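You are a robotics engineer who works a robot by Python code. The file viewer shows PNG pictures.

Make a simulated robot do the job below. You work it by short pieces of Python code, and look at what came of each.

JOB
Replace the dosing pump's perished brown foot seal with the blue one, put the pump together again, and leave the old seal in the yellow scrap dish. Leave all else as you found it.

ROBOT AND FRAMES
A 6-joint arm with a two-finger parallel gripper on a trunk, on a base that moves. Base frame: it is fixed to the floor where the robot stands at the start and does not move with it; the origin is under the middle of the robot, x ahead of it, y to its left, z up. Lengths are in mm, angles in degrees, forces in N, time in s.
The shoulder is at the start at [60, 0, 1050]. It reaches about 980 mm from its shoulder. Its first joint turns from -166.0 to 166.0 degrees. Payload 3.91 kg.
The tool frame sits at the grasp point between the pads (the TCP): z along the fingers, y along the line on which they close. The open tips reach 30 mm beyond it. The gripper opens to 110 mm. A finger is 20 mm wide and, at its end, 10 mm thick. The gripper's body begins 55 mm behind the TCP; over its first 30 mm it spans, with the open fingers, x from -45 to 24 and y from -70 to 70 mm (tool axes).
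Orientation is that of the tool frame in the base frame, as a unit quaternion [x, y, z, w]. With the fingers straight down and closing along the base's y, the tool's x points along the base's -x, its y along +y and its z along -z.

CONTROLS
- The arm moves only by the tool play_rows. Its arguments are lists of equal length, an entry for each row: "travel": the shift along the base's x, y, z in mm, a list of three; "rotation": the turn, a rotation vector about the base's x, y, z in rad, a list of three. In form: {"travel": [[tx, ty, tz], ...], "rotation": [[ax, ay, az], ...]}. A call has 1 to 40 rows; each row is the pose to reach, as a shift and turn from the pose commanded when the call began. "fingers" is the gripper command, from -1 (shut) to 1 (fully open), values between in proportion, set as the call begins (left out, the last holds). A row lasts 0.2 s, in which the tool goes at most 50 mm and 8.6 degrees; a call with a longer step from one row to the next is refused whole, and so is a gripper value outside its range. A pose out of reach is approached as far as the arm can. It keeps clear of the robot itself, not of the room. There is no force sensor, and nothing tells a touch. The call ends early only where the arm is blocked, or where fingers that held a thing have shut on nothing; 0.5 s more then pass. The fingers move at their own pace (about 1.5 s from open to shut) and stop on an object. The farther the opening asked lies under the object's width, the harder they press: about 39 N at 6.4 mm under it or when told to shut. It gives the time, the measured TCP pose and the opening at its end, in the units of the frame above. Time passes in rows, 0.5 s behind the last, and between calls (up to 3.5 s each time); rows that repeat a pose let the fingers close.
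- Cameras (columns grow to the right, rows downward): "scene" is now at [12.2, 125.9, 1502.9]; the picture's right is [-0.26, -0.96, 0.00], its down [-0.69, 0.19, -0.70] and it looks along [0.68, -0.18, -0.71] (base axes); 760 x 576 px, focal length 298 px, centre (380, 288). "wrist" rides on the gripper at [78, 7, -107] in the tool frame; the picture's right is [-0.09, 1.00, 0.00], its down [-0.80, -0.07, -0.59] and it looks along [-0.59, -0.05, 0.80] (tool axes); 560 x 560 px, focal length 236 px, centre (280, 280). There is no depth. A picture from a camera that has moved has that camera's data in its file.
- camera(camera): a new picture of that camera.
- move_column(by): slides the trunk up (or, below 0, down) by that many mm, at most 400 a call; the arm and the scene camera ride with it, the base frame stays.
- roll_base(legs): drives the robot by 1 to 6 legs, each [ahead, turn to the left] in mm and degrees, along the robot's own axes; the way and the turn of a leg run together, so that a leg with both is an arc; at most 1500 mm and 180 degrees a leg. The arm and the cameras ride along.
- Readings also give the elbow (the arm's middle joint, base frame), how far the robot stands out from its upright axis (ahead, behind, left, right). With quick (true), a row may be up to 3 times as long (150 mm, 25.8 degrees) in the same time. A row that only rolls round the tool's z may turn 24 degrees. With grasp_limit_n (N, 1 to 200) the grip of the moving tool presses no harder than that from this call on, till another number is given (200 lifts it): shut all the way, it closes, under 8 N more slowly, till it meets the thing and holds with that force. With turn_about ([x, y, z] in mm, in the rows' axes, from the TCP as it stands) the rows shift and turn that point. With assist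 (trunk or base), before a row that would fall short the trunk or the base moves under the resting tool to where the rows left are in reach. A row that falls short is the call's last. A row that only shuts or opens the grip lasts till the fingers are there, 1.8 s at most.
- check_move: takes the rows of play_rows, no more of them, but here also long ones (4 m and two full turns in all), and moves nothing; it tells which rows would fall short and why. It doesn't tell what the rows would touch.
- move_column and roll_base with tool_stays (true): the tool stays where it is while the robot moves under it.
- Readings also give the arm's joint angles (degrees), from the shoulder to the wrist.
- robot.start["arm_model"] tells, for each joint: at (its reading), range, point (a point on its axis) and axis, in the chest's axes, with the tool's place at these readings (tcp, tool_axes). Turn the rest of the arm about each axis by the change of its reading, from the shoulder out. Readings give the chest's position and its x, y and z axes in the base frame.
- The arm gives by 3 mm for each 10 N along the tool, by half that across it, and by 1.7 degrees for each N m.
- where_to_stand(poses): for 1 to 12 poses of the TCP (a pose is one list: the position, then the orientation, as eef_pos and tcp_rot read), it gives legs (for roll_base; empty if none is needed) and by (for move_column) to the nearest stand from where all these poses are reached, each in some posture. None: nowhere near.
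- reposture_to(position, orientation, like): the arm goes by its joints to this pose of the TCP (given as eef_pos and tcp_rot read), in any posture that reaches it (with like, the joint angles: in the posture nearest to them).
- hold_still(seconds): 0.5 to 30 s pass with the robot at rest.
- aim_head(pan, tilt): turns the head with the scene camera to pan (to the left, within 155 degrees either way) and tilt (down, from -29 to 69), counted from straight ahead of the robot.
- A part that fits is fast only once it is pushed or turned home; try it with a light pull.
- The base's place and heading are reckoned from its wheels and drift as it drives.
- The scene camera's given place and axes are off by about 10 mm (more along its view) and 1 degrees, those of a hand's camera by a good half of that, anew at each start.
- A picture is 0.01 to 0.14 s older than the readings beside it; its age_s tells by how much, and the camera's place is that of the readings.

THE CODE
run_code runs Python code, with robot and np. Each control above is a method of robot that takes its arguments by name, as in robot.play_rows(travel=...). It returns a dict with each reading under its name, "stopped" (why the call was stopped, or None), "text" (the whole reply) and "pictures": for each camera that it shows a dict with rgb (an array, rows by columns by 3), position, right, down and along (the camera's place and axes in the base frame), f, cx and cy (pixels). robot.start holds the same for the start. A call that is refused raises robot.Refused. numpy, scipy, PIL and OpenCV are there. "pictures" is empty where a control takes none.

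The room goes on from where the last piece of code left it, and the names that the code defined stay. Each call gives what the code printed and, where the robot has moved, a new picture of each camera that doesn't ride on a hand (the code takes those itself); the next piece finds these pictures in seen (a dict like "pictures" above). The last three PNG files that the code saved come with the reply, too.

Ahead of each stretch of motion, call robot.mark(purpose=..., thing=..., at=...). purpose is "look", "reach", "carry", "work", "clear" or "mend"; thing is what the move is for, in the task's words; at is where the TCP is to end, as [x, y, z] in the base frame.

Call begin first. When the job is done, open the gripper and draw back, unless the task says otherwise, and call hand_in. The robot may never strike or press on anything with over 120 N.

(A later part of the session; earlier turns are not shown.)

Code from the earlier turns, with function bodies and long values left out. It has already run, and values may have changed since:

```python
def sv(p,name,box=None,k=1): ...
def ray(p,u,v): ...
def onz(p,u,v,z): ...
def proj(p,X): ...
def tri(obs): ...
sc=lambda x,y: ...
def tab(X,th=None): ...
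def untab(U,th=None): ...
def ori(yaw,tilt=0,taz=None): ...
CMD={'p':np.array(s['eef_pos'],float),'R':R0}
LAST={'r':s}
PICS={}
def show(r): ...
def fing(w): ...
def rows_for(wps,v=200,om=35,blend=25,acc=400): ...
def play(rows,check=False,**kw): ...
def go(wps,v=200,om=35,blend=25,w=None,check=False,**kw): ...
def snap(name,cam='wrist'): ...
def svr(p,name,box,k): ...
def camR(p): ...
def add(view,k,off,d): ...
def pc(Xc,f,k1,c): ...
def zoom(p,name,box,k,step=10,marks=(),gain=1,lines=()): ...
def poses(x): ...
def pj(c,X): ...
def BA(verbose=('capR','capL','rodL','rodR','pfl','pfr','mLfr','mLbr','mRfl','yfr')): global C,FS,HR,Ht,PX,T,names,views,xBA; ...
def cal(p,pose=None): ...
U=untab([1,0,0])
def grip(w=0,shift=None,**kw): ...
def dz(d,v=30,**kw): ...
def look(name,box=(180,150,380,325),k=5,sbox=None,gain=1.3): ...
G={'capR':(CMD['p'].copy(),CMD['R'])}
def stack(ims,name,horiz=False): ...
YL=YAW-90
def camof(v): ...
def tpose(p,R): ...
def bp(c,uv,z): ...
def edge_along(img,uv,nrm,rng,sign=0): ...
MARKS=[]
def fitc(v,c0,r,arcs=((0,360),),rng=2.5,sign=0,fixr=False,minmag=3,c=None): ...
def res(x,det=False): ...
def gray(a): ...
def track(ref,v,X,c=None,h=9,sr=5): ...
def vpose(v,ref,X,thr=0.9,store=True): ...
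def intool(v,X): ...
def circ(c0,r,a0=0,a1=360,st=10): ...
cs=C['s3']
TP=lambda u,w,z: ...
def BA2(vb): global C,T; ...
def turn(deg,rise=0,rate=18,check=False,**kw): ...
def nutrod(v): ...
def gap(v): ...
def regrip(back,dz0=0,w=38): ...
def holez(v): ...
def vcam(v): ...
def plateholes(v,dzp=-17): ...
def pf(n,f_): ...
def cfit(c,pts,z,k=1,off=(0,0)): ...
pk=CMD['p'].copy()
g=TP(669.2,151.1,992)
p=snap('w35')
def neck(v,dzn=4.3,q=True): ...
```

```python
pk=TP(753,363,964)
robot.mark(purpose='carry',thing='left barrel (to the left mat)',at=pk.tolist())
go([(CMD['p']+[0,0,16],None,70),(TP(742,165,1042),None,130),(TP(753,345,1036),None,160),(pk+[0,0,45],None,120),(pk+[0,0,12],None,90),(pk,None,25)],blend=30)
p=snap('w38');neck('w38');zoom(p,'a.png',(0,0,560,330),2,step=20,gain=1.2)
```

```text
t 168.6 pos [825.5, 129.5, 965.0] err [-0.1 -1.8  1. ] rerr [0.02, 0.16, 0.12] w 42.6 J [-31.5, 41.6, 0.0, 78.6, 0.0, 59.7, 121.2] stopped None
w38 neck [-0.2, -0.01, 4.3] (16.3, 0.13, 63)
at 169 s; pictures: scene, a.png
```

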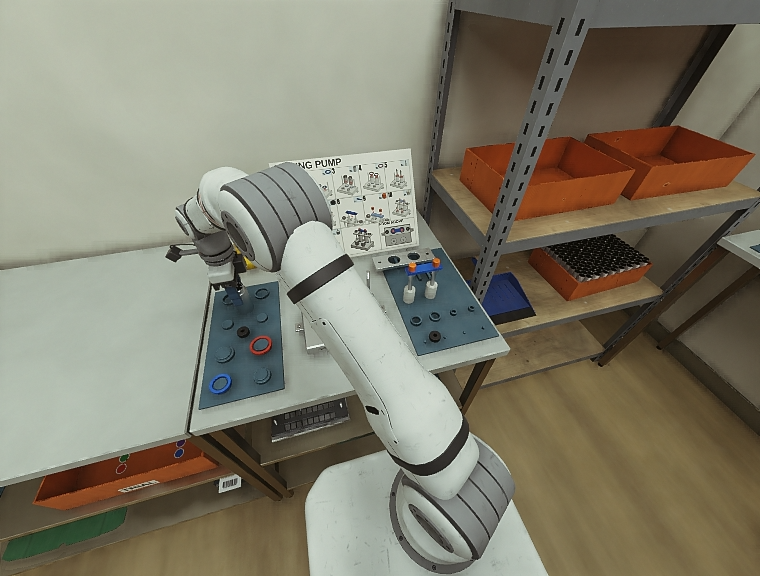

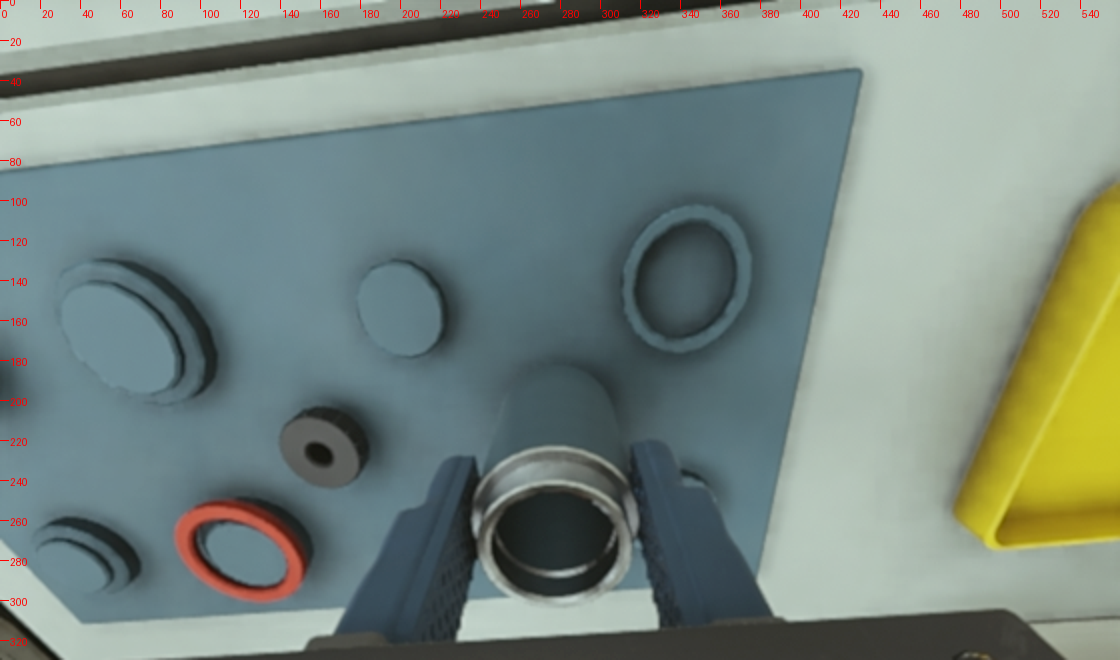

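```python
play([(CMD['p']+[0,0,-2],CMD['R'])]*2)
def onu(c,uv,u):
    a,b=tab(bp(c,uv,900)),tab(bp(c,uv,1100));return a+(b-a)*(u-a[0])/(b[0]-a[0])
t=tab(PICS['w35']['cmd'][0])
for n,uv,du in [('conn low outer',(270+489/7,235+255/7),-15),('conn low outer',(270+489/7,235+255/7),-20),('conn top front outer',(270+483/7,235+172/7),-15),('conn top back outer',(270+463/7,235+122/7),15),('body low right',(270+446/7,235+363/7),-60),('body low left',(270+293/7,235+390/7),-60),('tip',(270+397/7,235+519/7),-39.5)]:
    print(n,onu(cs,uv,t[0]+du)-t)
print('dish',[tab(bp(vcam('w38'),np.array(a)/2,z)) for a,z in [((953,513),882),((990,547),905),((1080,212),882)]],[tab(bp(cs,a,z)) for a,z in [((228,272),882),((268,266),882),((227,243),905),((266,239),905)]])
zoom(PICS['s35'],'a.png',(255,225,345,295),10,gain=1.5)
```

```text
t 169.3 pos [825.1, 131.2, 964.7] err [-0.5 -0.1  2.7] rerr [0.0, 0.0, 0.12] w 42.6 J [-31.5, 41.6, 0.0, 78.8, 0.0, 59.4, 121.2] stopped None
conn low outer [-15.  -42.7  60.1]
conn low outer [-20.  -42.2  64.8]
conn top front outer [-15.  -44.1  94.8]
conn top back outer [ 15.  -42.6  91. ]
body low right [-60.  -21.5  61.3]
body low left [-60.   24.4  62.2]
tip [-39.5   1.8 -29.7]
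dish [array([921.5, 305.2, 882. ]), array([921.9, 303.2, 905. ]), array([916.5, 411.8, 882. ])] [array([924.5, 423.1, 882. ]), array([920.7, 304.5, 882. ]), array([1043.5,  426.5,  905. ]), array([1032.4,  303.3,  905. ])]
at 169 s; pictures: scene, a.png
```

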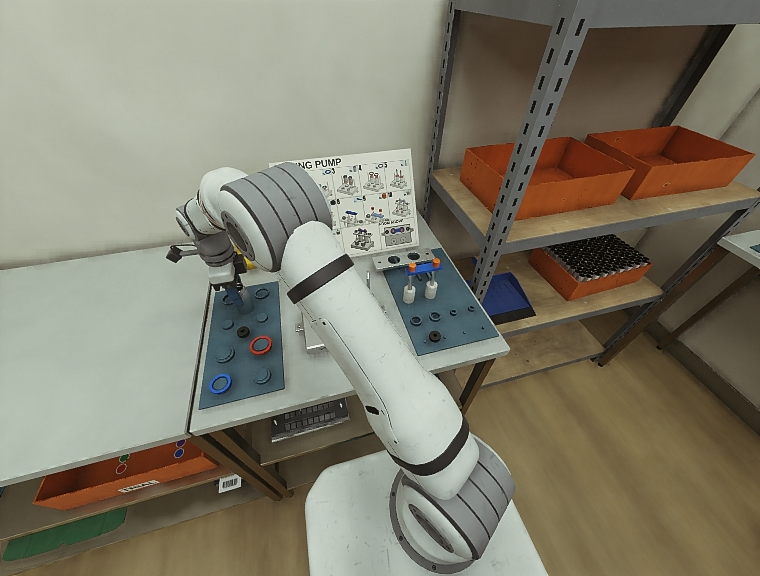

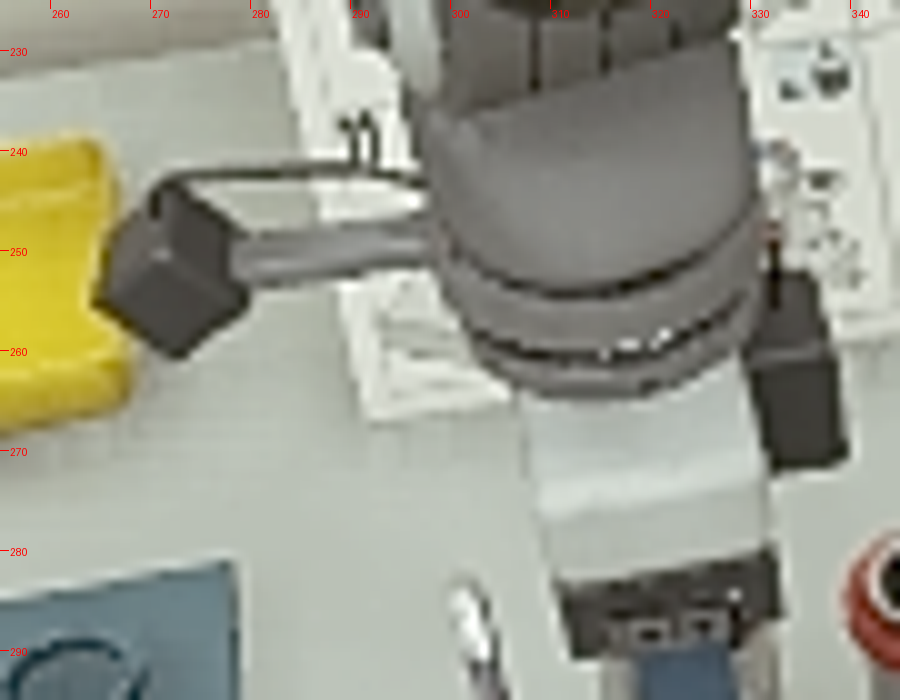

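```python
robot.mark(purpose='clear',thing='left barrel',at=(pk+[0,0,60]).tolist())
play([(CMD['p']+[0,0,1.3],CMD['R'])]*3,fingers=fing(56))
assert LAST['r']['width']>52
G['barrelpark']=(CMD['p'].copy(),CMD['R']);snap('w39');neck('w39')
g=TP(669.5,151.1,939.5)
robot.mark(purpose='reach',thing='brown foot seal',at=g.tolist())
go([(pk+[0,0,55],None,110),(TP(735,310,1068),None,160),(g+[0,0,132],None,160),(g+[0,0,60],None,110),(g+[0,0,18],None,60)],blend=30)
p=snap('w40');zoom(p,'a.png',(160,120,400,330),4,step=20);zoom(snap('s40','scene'),'b.png',(265,245,375,345),8,gain=1.2)
```

```text
t 169.9 pos [824.4, 131.2, 965.2] err [-1.2 -0.1  1.9] rerr [0.02, 0.16, 0.12] w 56.7 J [-31.6, 41.5, 0.0, 78.8, 0.0, 59.6, 121.2] stopped None
w39 neck [1.25, 1.19, 4.3] (14.89, 0.08, 85)
t 174.1 pos [682.8, -47.9, 960.2] err [-1.9 -0.2  2.7] rerr [0.02, 0.16, 0.12] w 56.7 J [-14.6, 22.5, 0.0, 113.7, 0.0, 43.8, 104.2] stopped None
at 174 s; pictures: scene, a.png, b.png
```

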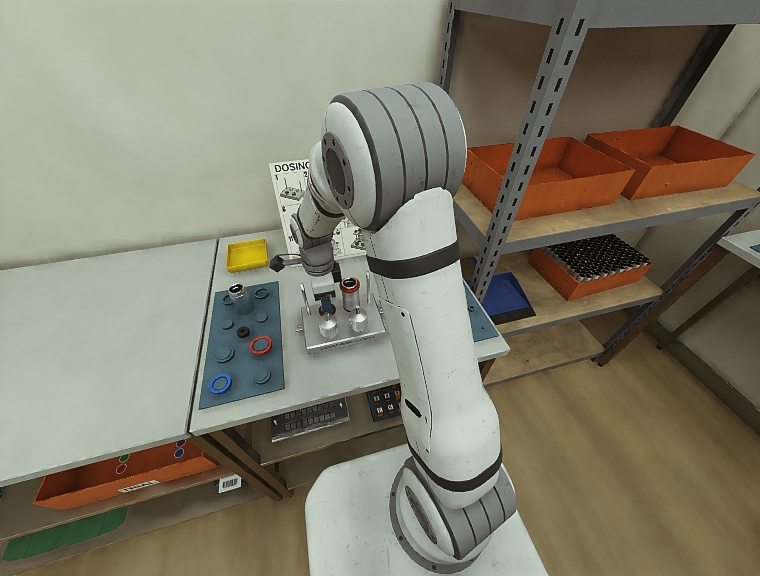

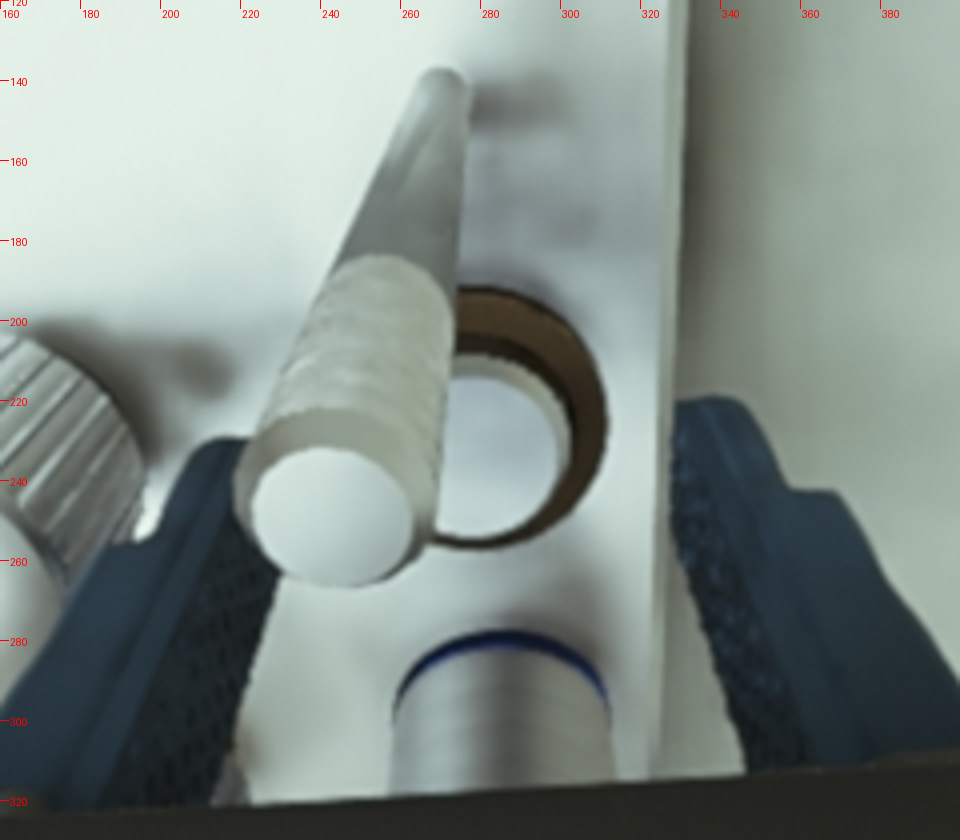

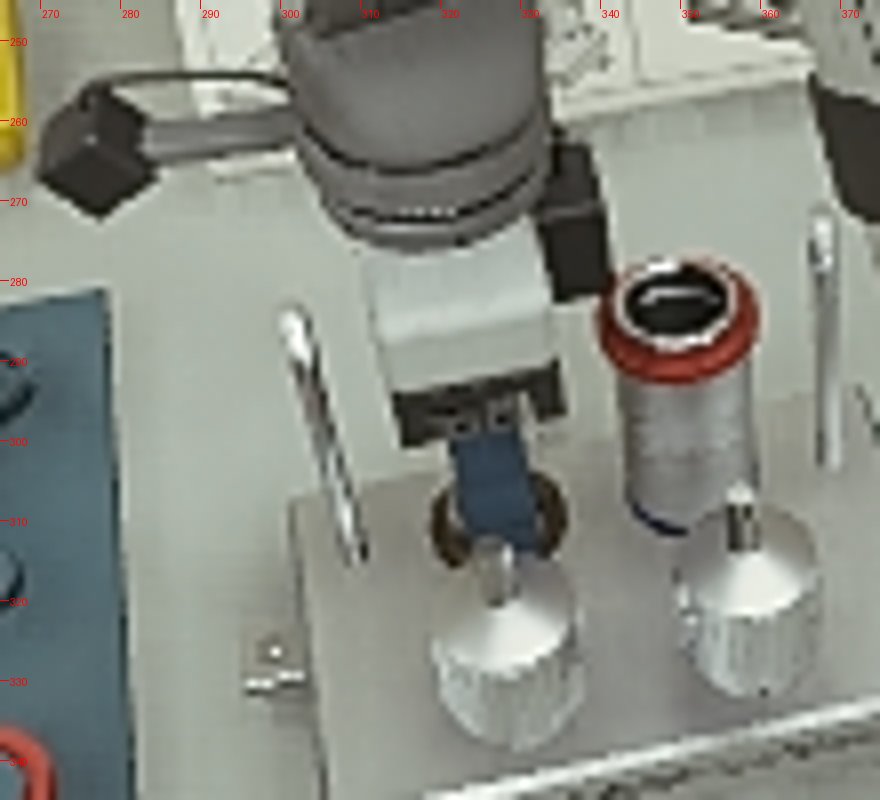

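```python
c=vcam('w40');MARKS.clear()
for z in (1020,1021.5,1023): print(cfit(c,[(251,515),(330,448),(411,520),(345,585),(275,562),(275,468),(390,470),(392,568)],z,4,(160,120)))
print('w35',[cfit(vcam('w35'),[(357,295),(405,251),(453,298),(408,344)],z,4,(160,120)) for z in (1020,1021.5,1023)])
for z in (911,913,915): pf('seal top far',fitc('w40',TP(670.5,151.3,z),21.5,((260,360),),c=c,sign=1,rng=3))
for z in (905,907,909): pf('seal bot near',fitc('w40',TP(670.5,151.3,z),21.5,((12,100),),c=c,sign=1,rng=3))
for z in (919,921,923): print('spigot top',cfit(c,[(450,381),(480,377),(530,398),(558,455),(535,515),(480,538),(443,532)],z,4,(160,120)))
for z in (906,908,910): print('rod foot',tab(bp(c,(160+443/4,120+66/4),z)),tab(bp(vcam('w29'),(130+576/4,513/4),z)))
zoom(PICS['w40'],'a.png',(255,180,325,265),9,gain=1.6,marks=MARKS[2:4]+MARKS[8:10])
```

```text
([669.6, 196.6, 1020.0], np.float64(3.2))
([669.9, 197.5, 1021.5], np.float64(3.1))
([670.3, 198.3, 1023.0], np.float64(3.0))
w35 [([669.6, 195.1, 1020.0], np.float64(3.3)), ([669.8, 195.5, 1021.5], np.float64(3.3)), ([669.9, 196.0, 1023.0], np.float64(3.2))]
seal top far [669.64, 150.47, 911.0] (21.85, 0.05, 25)
seal top far [669.75, 151.38, 913.0] (21.54, 0.05, 25)
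seal top far [669.86, 152.28, 915.0] (21.23, 0.05, 25)
seal bot near [670.05, 150.93, 905.0] (21.64, 0.02, 21)
seal bot near [670.14, 151.79, 907.0] (21.35, 0.02, 21)
seal bot near [670.24, 152.65, 909.0] (21.06, 0.02, 21)
spigot top ([669.6, 149.6, 919.0], np.float64(13.7))
spigot top ([669.7, 150.6, 921.0], np.float64(13.5))
spigot top ([669.8, 151.6, 923.0], np.float64(13.3))
rod foot [670.4 201.7 906. ] [669.5 201.1 906. ]
rod foot [670.5 201.9 908. ] [669.6 201.2 908. ]
rod foot [670.6 202.1 910. ] [669.7 201.3 910. ]
at 174 s; pictures: a.png
```

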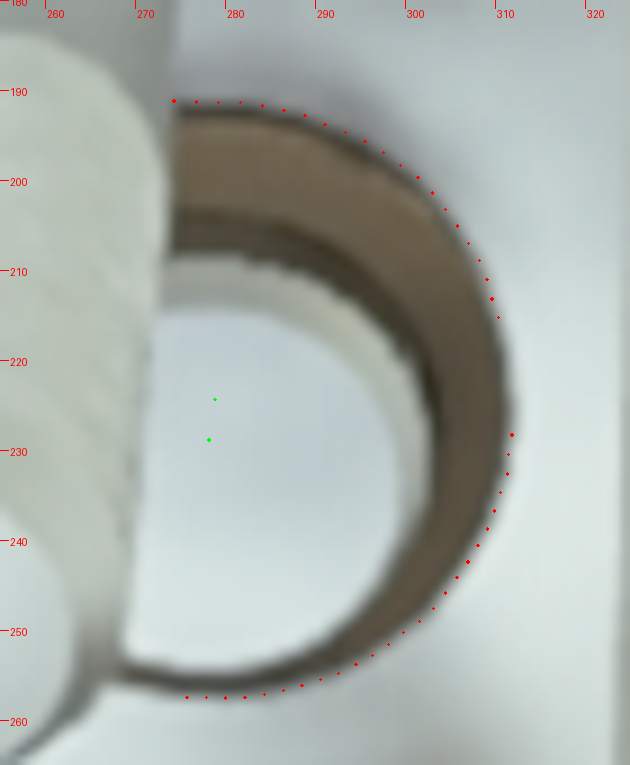

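```python
g=TP(669.7,151.4,938.0)
go([(g,None)],v=25)
snap('w41')
robot.mark(purpose='work',thing='brown foot seal (lift off the spigot)',at=(g+[0,0,28]).tolist())
grip(0,grasp_limit_n=25)
G['foot']=(CMD['p'].copy(),CMD['R']);snap('w42')
assert 38<LAST['r']['width']<46
dz(28,v=22)
snap('w43')
stack([zoom(PICS[n],None,(222,170,334,300),4,gain=1.4) for n in('w41','w42','w43')],'a.png',True)
zoom(snap('s43','scene'),'b.png',(290,265,380,345),8,gain=1.2)
```

```text
t 175.5 pos [684.2, -48.1, 941.2] err [-0.8 -0.7  3.2] rerr [0.02, 0.16, 0.12] w 56.7 J [-14.6, 24.4, 0.0, 114.3, 0.0, 41.2, 104.3] stopped None
t 176.7 pos [684.1, -48.1, 941.0] err [-0.9 -0.7  3. ] rerr [0.02, 0.16, 0.12] w 42.8 J [-14.6, 24.5, 0.0, 114.3, 0.0, 41.2, 104.3] stopped None
t 178.6 pos [684.8, -48.0, 966.9] err [-0.2 -0.6  0.9] rerr [0.02, 0.16, 0.12] w 42.8 J [-14.6, 21.8, 0.0, 113.3, 0.0, 45.0, 104.2] stopped None
at 179 s; pictures: scene, a.png, b.png
```

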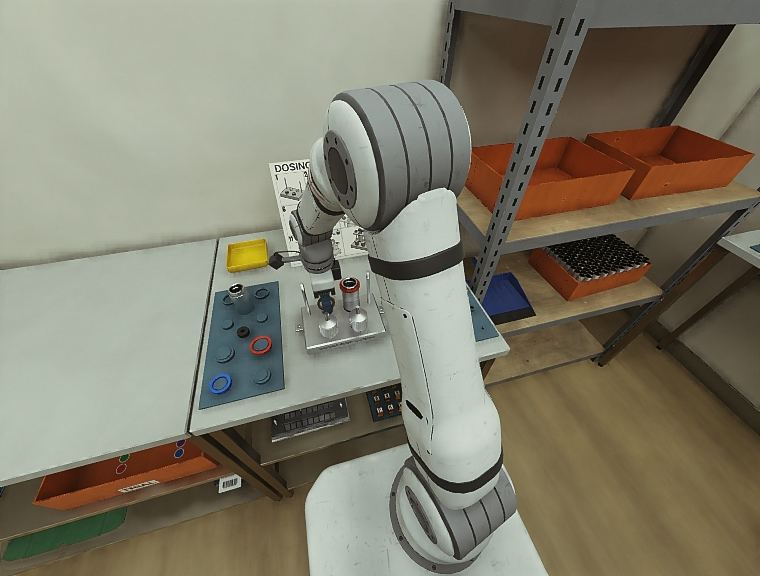

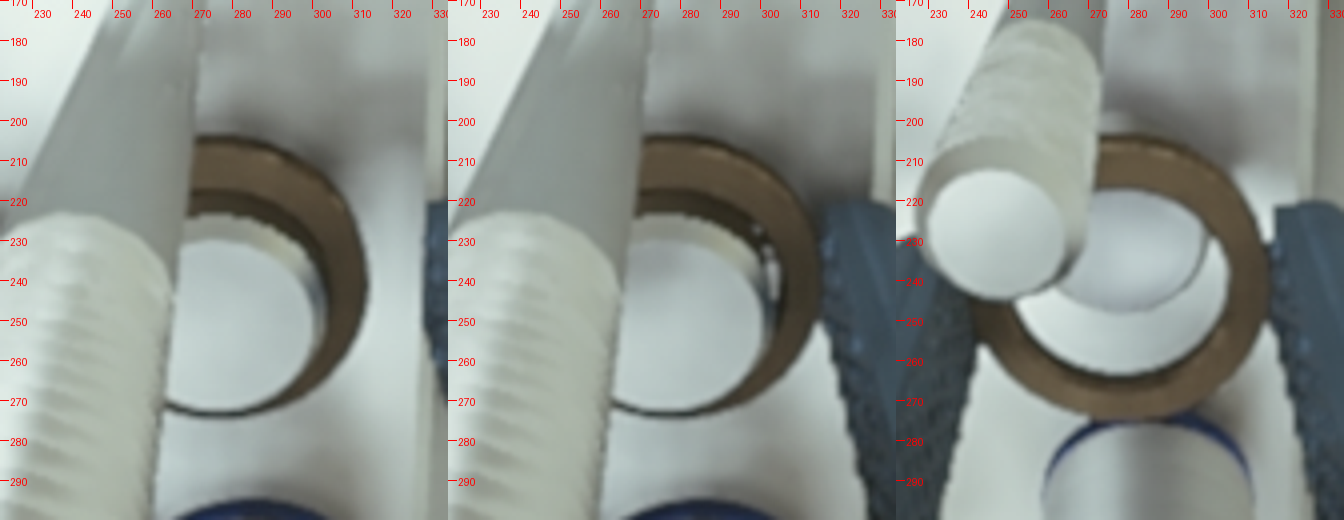

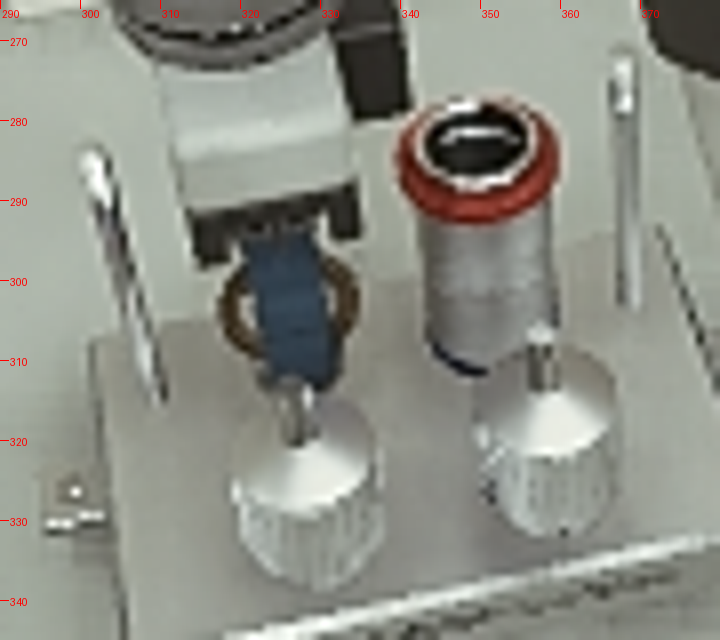

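```python
Rd=ori(6,19)
pk=TP(974,361,0)-Rd.apply([0,0,28])*[1,1,0]+[0,0,922]
wps=[(TP(669.7,151.4,1075),None,110),(TP(860,310,1055),ori(-15,14,6),160),(pk+[0,0,55],Rd,120),(pk+[0,0,12],None,90),(pk,None,25)]
r=go(wps,blend=30,om=40,check=True)
if 'every row is in reach' in r['text']:
    robot.mark(purpose='carry',thing='brown foot seal (to the yellow scrap dish)',at=pk.tolist())
    go(wps,blend=30,om=40)
    p=snap('w44');zoom(p,'a.png',(0,0,560,330),2,step=20,gain=1.2)
```

```text
29 rows every row is in reach
t 184.6 pos [1027.8, 65.5, 924.1] err [0.2 0.6 2.1] rerr [-0.18, 0.2, -0.1] w 42.8 J [-23.6, 67.8, 0.0, 35.4, -0.4, 58.0, 0.8] stopped None
at 185 s; pictures: scene, a.png
```

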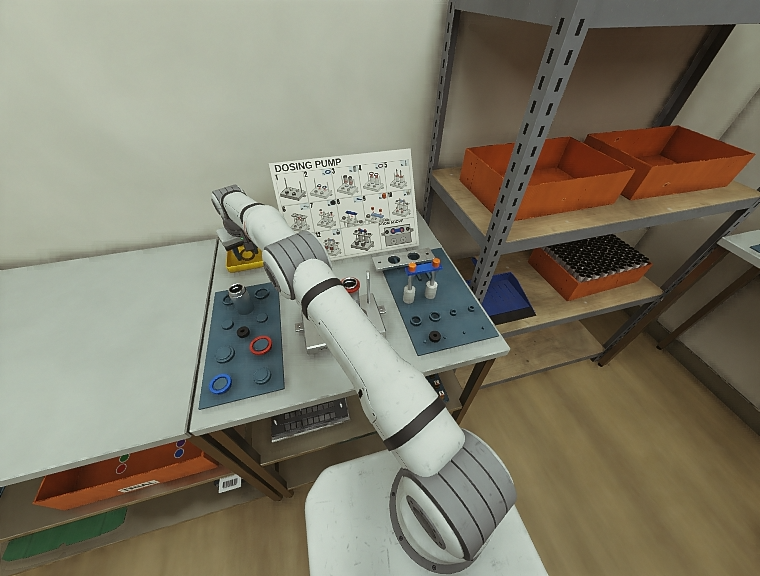

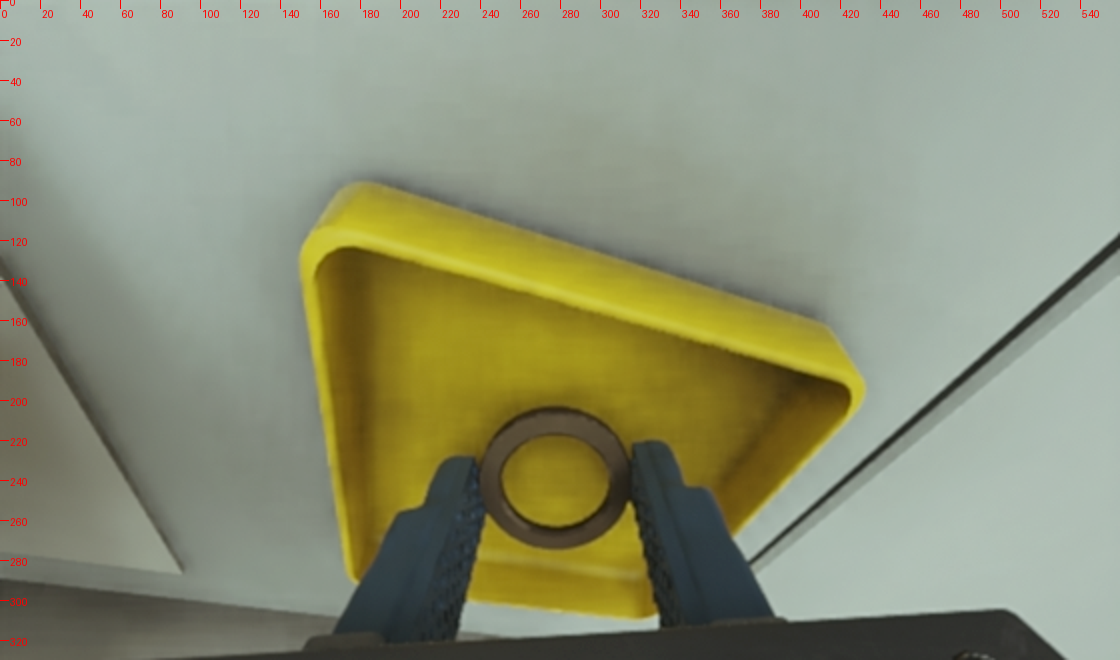

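```python
play([(CMD['p']+[0,0,-3],CMD['R'])]*2)
robot.mark(purpose='clear',thing='brown foot seal',at=(pk+[0,0,60]).tolist())
grip(58);snap('w45')
g=TP(537.5,406,921.5)
robot.mark(purpose='reach',thing='blue seal',at=g.tolist())
go([(pk+[-8,0,60],None,110),(TP(850,375,1050),ori(-18,12,6),170),(TP(620,400,1050),ori(-88),170),(g+[0,0,70],ori(YL),150),(g+[0,0,14],None,80)],blend=30,om=40)
p=snap('w46')
stack([zoom(PICS[n],None,(202,160,354,300),4,gain=1.3) for n in('w45','w46')],'a.png',True)
def ring(v,zt,r=21.4,th=6,arcs=((172,370),),arcs2=((20,160),),c0=None):
    t=PICS[v]['cmd'][0];c=vcam(v);c0=t if c0 is None else c0
    a=fitc(v,[c0[0],c0[1],zt],r,arcs,c=c,rng=3);b=fitc(v,[a[0][0],a[0][1],zt-th],r,arcs2,c=c,rng=2)
    print(v,'top',tab(a[0]).round(2).tolist(),a[1:],'rel',tab(a[0]-t).round(2).tolist(),'bottom rel',tab(b[0]-t).round(2).tolist(),b[1:]);return a
for z in (896,898,900): ring('w46',z)
ring('w43',PICS['w43']['cmd'][0][2]-25,arcs=((200,370),),arcs2=((12,90),))
```

```text
t 185.2 pos [1028.0, 63.5, 920.0] err [ 0.4 -1.4  1. ] rerr [-0.18, 0.2, -0.1] w 42.8 J [-23.6, 68.1, 0.0, 35.4, -0.4, 57.6, 0.8] stopped None
t 186.2 pos [1026.6, 64.1, 919.8] err [-1.  -0.8  0.8] rerr [-0.18, 0.2, -0.1] w 58.0 J [-23.6, 67.9, 0.0, 35.9, -0.4, 57.4, 0.8] stopped None
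t 191.4 pos [631.2, 234.3, 938.4] err [-0.3 -0.1  2.9] rerr [-0.09, -0.07, -0.13] w 58.0 J [-49.1, 27.1, 0.0, 110.4, -0.1, 42.4, 139.0] stopped None
w46 top [537.39, 407.61, 896.0] (21.67, 0.17, 25) rel [-0.11, 1.61, -39.5] bottom rel [1.34, -0.17, -45.5] (22.55, 0.24, 18)
w46 top [537.22, 403.58, 898.0] (22.16, 0.09, 50) rel [-0.28, -2.42, -37.5] bottom rel [-0.56, -5.31, -43.5] (23.49, 0.17, 34)
w46 top [537.34, 404.58, 900.0] (21.83, 0.09, 50) rel [-0.16, -1.42, -35.5] bottom rel [-0.43, -4.32, -41.5] (23.16, 0.17, 34)
w43 top [670.02, 150.86, 941.0] (21.76, 0.09, 38) rel [0.32, -0.54, -25.0] bottom rel [1.0, 0.55, -31.0] (20.78, 0.03, 20)
at 191 s; pictures: scene, a.png
```

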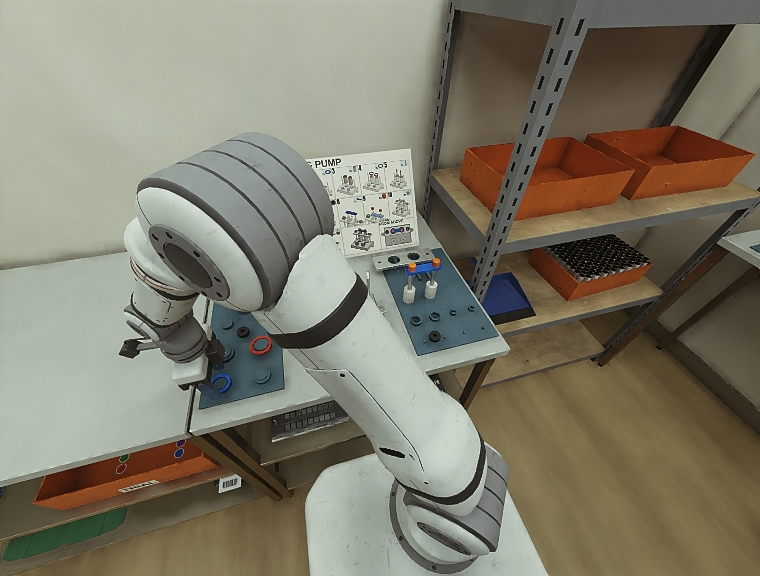

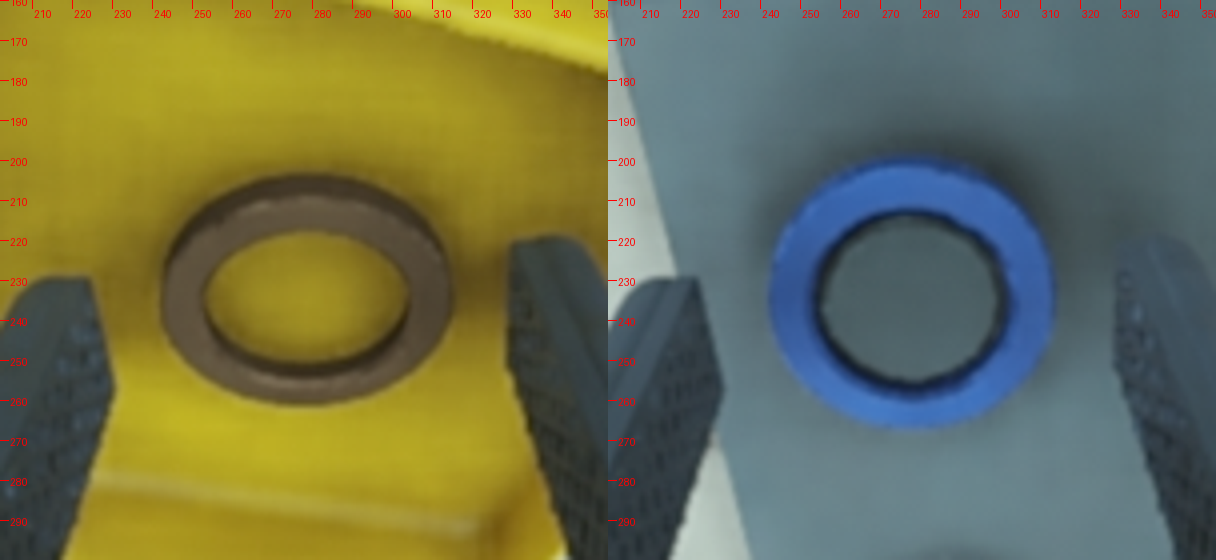

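```python
g=TP(537.4,405.0,923.0)
go([(g,None)],v=35)
grip(0,grasp_limit_n=25);snap('w47');assert 40<LAST['r']['width']<45
ring('w47',g[2]-23.7)
f0=G['foot'][0]
robot.mark(purpose='carry',thing='blue seal (on to the left spigot of the pump)',at=(f0+[0,0,1]).tolist())
go([(g+[0,0,14],None,35),(g+[0,0,70],None,130),(TP(590,300,1072),None,160),(f0+[0,0,137],None,160),(f0+[0,0,70],None,110),(f0+[0,0,21],None,60)],blend=30)
snap('w48');MARKS.clear()
ring('w48',CMD['p'][2]-23.7,arcs=((240,370),),arcs2=((12,90),))
stack([zoom(PICS[n],None,(222,170,334,300),5,gain=1.4) for n in('w47','w48')],'a.png',True)
zoom(snap('s48','scene'),'b.png',(210,225,390,355),5,gain=1.2)
```

```text
t 192.5 pos [629.6, 232.8, 924.0] err [-1.5 -0.7  1. ] rerr [-0.09, -0.07, -0.13] w 58.0 J [-49.1, 28.2, 0.0, 111.2, -0.1, 40.5, 138.9] stopped None
t 193.9 pos [629.9, 232.9, 924.3] err [-1.2 -0.6  1.3] rerr [-0.09, -0.07, -0.13] w 43.0 J [-49.1, 28.1, 0.0, 111.2, -0.1, 40.6, 138.9] stopped None
w47 top [537.49, 403.83, 899.3] (21.83, 0.09, 49) rel [0.09, -1.17, -23.7] bottom rel [-0.2, -3.41, -29.7] (23.21, 0.11, 34)
t 198.9 pos [684.7, -47.3, 960.2] err [-0.3  0.1  1.2] rerr [-0.09, -0.07, -0.13] w 43.0 J [-14.7, 22.4, 0.0, 113.7, -0.1, 43.8, 104.4] stopped None
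w48 top [669.89, 150.31, 935.3] (21.71, 0.09, 32) rel [0.19, -1.09, -23.7] bottom rel [1.19, -1.97, -29.7] (21.64, 0.09, 14)
at 199 s; pictures: scene, a.png, b.png
```

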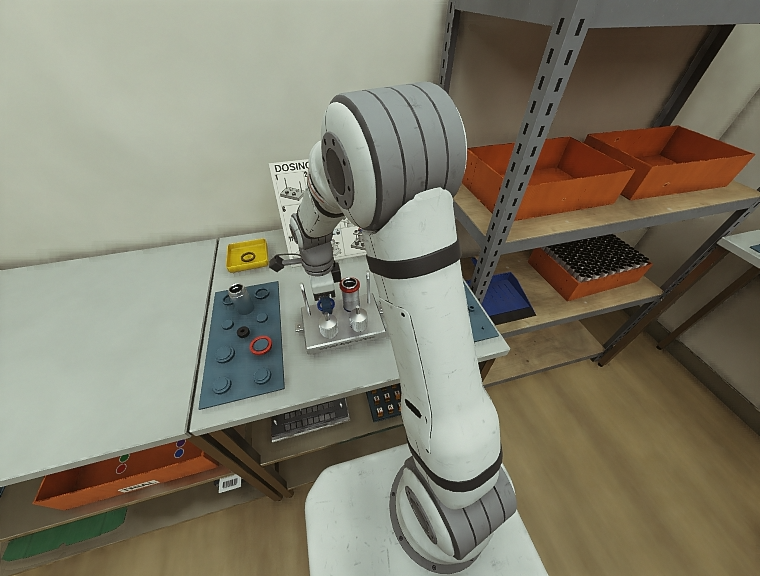

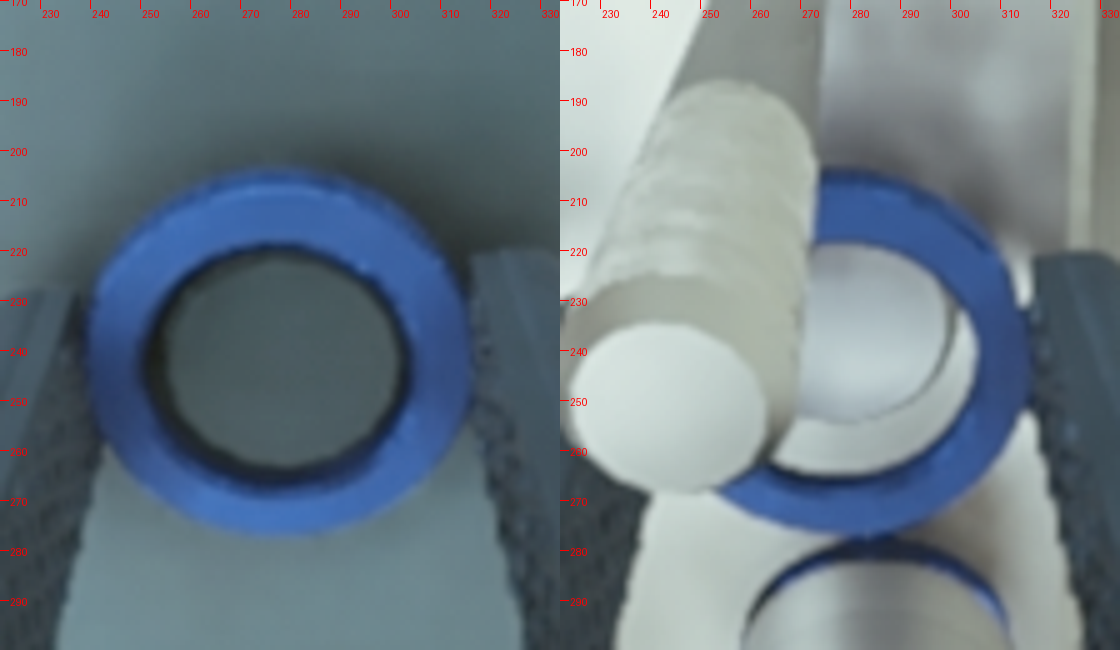

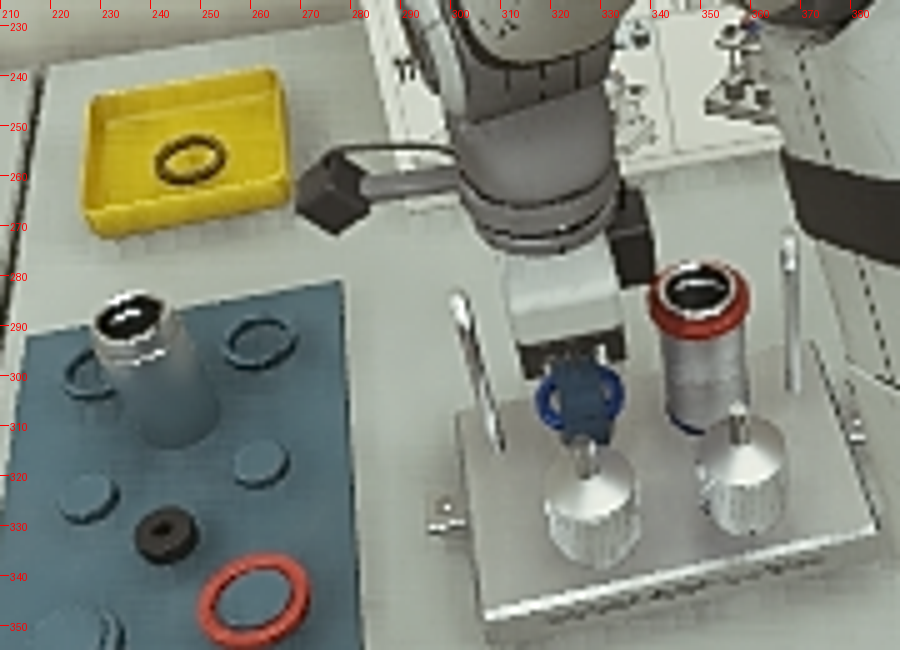

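```python
go([(TP(669.4,151.6,955),None,20),(TP(669.4,151.6,938),None,18)])
snap('w49');ring('w49',CMD['p'][2]-23.7,arcs=((240,370),),arcs2=((12,90),))
stack([zoom(PICS[n],None,(222,170,334,310),5,gain=1.4) for n in('w42','w49')],'a.png',True)
```

```text
t 200.5 pos [684.1, -47.7, 939.4] err [-0.6 -0.5  1.4] rerr [-0.07, 0.09, -0.13] w 43.0 J [-14.7, 24.4, 0.0, 114.5, 0.0, 41.1, 104.4] stopped None
w49 top [672.52, 149.08, 914.3] (18.49, 0.14, 29) rel [3.12, -2.52, -23.7] bottom rel [-5.63, -12.57, -29.7] (33.43, 0.14, 15)
at 201 s; pictures: scene, a.png
```

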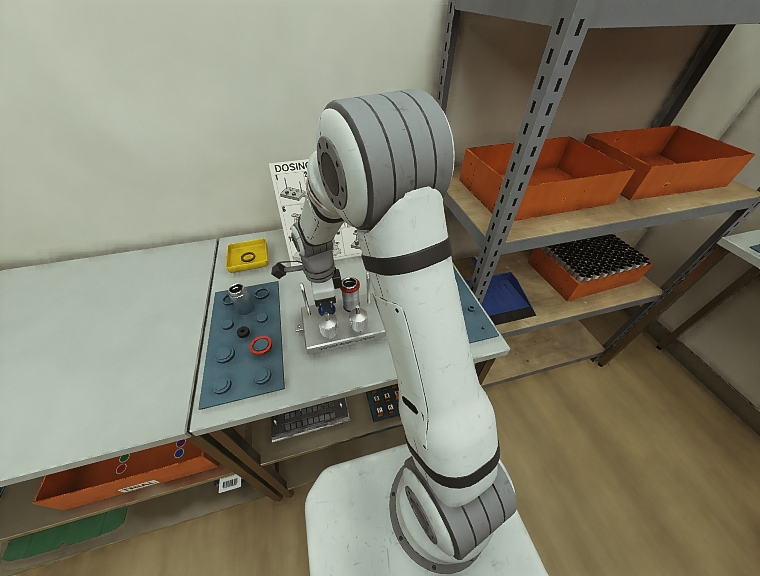

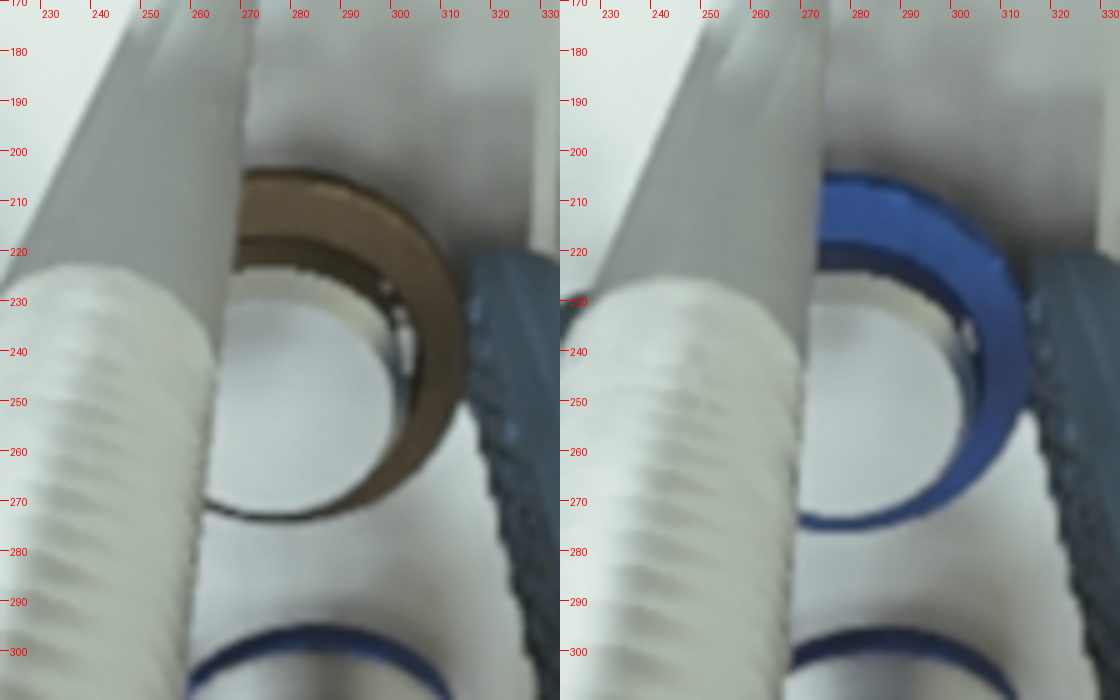

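```python
play([(CMD['p']+[0,0,-1.3],CMD['R'])]*2)
robot.mark(purpose='clear',thing='blue seal',at=(f0+[0,0,130]).tolist())
play([(CMD['p']+[0,0,1.0],CMD['R'])]*3,fingers=fing(56))
assert LAST['r']['width']>52
snap('w50')
stack([zoom(PICS[n],None,(232,180,334,310),5,gain=1.4) for n in('w41','w50')],'a.png',True)
g=G['barrelpark'][0]+0.6*U+[0,0,-1]
robot.mark(purpose='reach',thing='left barrel',at=g.tolist())
go([(f0+[0,0,20],None,50),(f0+[0,0,135],None,130),(TP(745,345,1062),None,160),(g+[0,0,55],None,120),(g,None,60)],blend=30)
snap('w51');neck('w51')
stack([zoom(PICS[n],None,(212,170,344,310),4,gain=1.4) for n in('w35','w51')],'b.png',True)
zoom(snap('s51','scene'),'c.png',(290,265,380,345),7,gain=1.2)
```

```text
t 201.0 pos [684.1, -47.8, 939.4] err [-0.6 -0.6  2.7] rerr [-0.07, 0.09, -0.13] w 43.0 J [-14.7, 24.4, 0.0, 114.4, 0.0, 41.2, 104.4] stopped None
t 201.7 pos [684.5, -48.0, 939.4] err [-0.2 -0.8  1.7] rerr [-0.07, 0.09, -0.13] w 56.1 J [-14.7, 24.4, 0.0, 114.3, 0.0, 41.2, 104.4] stopped None
t 206.5 pos [826.1, 131.4, 961.9] err [-0.   0.3 -0.4] rerr [-0.07, 0.09, -0.13] w 56.0 J [-31.6, 41.9, 0.0, 78.5, 0.0, 59.6, 121.3] stopped None
w51 neck [-0.3, -0.38, 4.3] (16.17, 0.16, 78)
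at 206 s; pictures: scene, a.png, b.png, c.png
```

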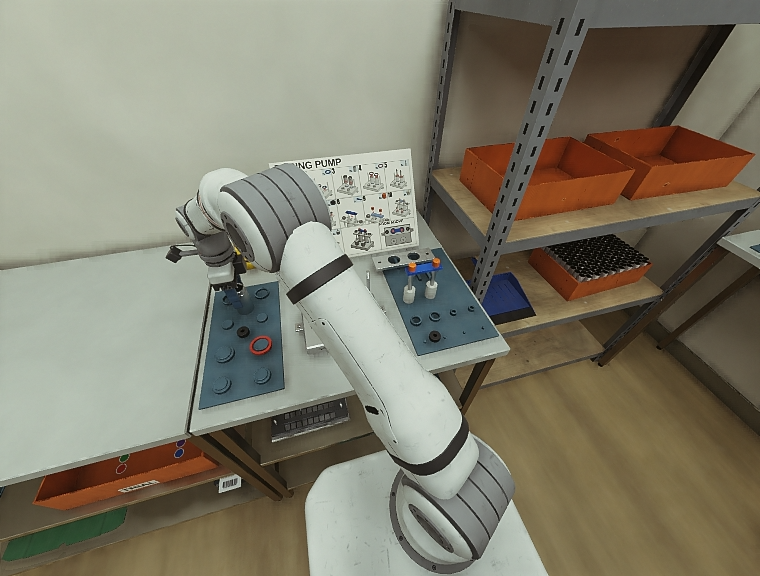

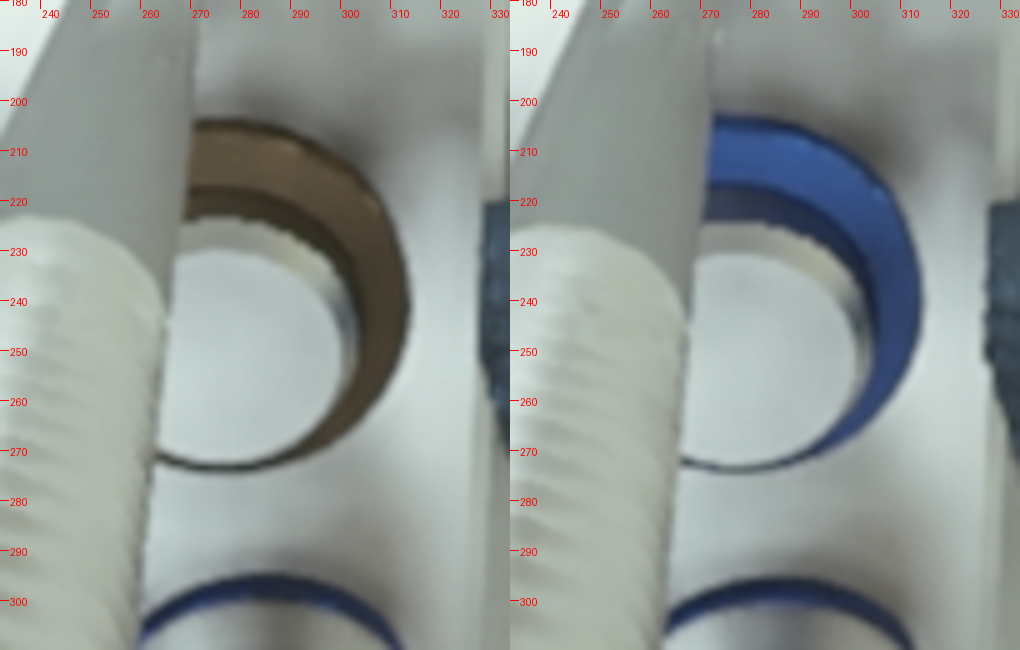

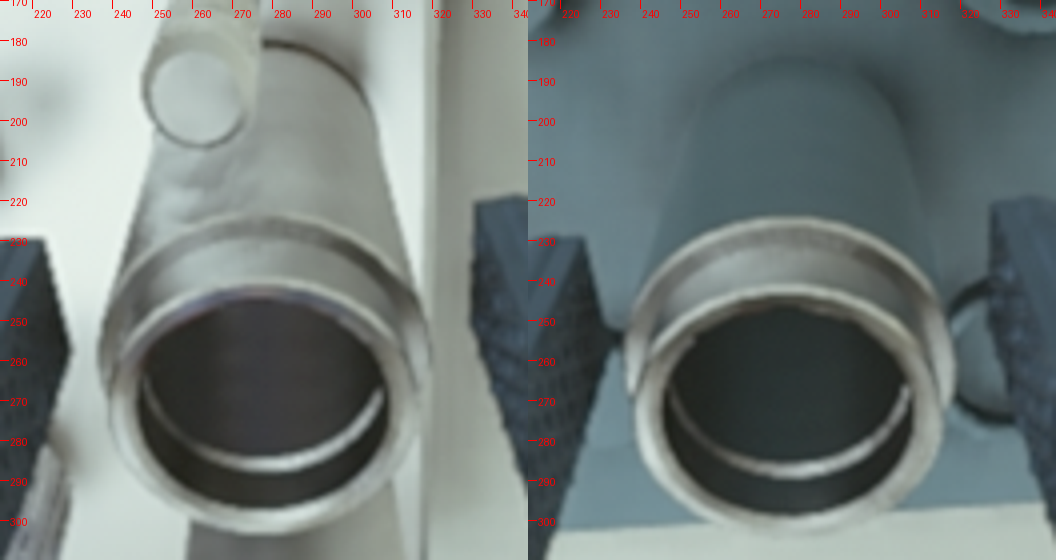

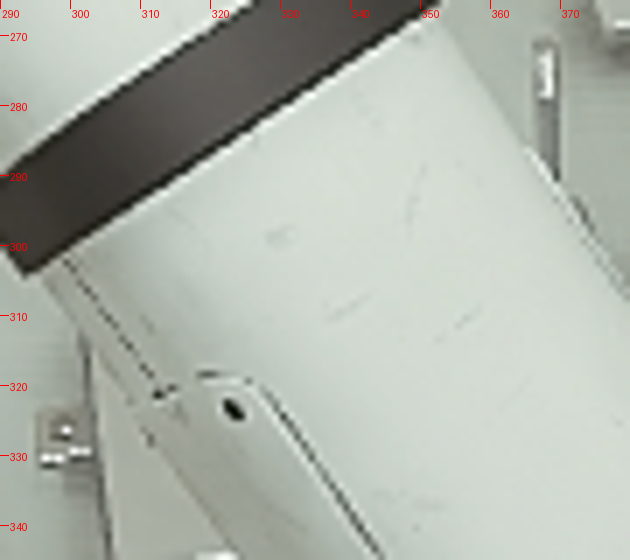

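```python
grip(0,grasp_limit_n=200);assert 40<LAST['r']['width']<44
b0=G['barrel'][0]+0.3*U
robot.mark(purpose='carry',thing='left barrel (back on to its spigot)',at=b0.tolist())
go([(g+[0,0,50],None,90),(TP(753,335,1038),None,140),(TP(742,165,1044),None,160),(b0+[0,0,50],None,120),(b0+[0,0,20],None,60)],blend=30)
snap('w52');neck('w52')
stack([zoom(PICS[n],None,(222,150,334,310),5,gain=1.2) for n in('w37','w52')],'a.png',True)
for v in ('w29','w35','w36','w37','w40','w48','w52'): pf(v+' rod',fitc(v,TP(669.6,197,1022),3.3,((0,360),),c=vcam(v),sign=-1,rng=3))
for v in ('w37','w52'): pf(v+' seal',fitc(v,TP(669.8,151.4,907),21.5,((10,84),(116,150)),c=vcam(v),sign=1,rng=2,fixr=True))
```

```text
t 208.0 pos [826.6, 131.4, 961.7] err [ 0.5  0.3 -0.6] rerr [-0.07, 0.09, 0.03] w 42.7 J [-31.6, 42.0, 0.0, 78.3, 0.0, 59.8, 121.3] stopped None
t 211.7 pos [683.6, -49.3, 1013.3] err [-1.1 -1.6  1.3] rerr [-0.07, 0.09, 0.03] w 42.7 J [-14.5, 17.8, 0.0, 110.7, 0.0, 51.6, 104.2] stopped None
w52 neck [-0.09, -0.54, 4.3] (16.26, 0.13, 63)
w29 rod [669.73, 196.94, 1022.0] (3.07, 0.03, 90)
w35 rod [669.8, 195.68, 1022.0] (3.1, 0.03, 79)
w36 rod [669.25, 195.93, 1022.0] (3.13, 0.02, 90)
w37 rod [669.98, 197.4, 1022.0] (3.11, 0.04, 90)
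w40 rod [669.99, 197.65, 1022.0] (3.09, 0.02, 69)
w48 rod [669.86, 196.74, 1022.0] (3.17, 0.02, 85)
w52 rod [670.3, 197.98, 1022.0] (3.52, 0.13, 69)
w37 seal [669.87, 151.54, 907.0] (21.5, 0.13, 26)
w52 seal [670.05, 153.51, 907.0] (21.5, 0.07, 24)
at 212 s; pictures: scene, a.png
```

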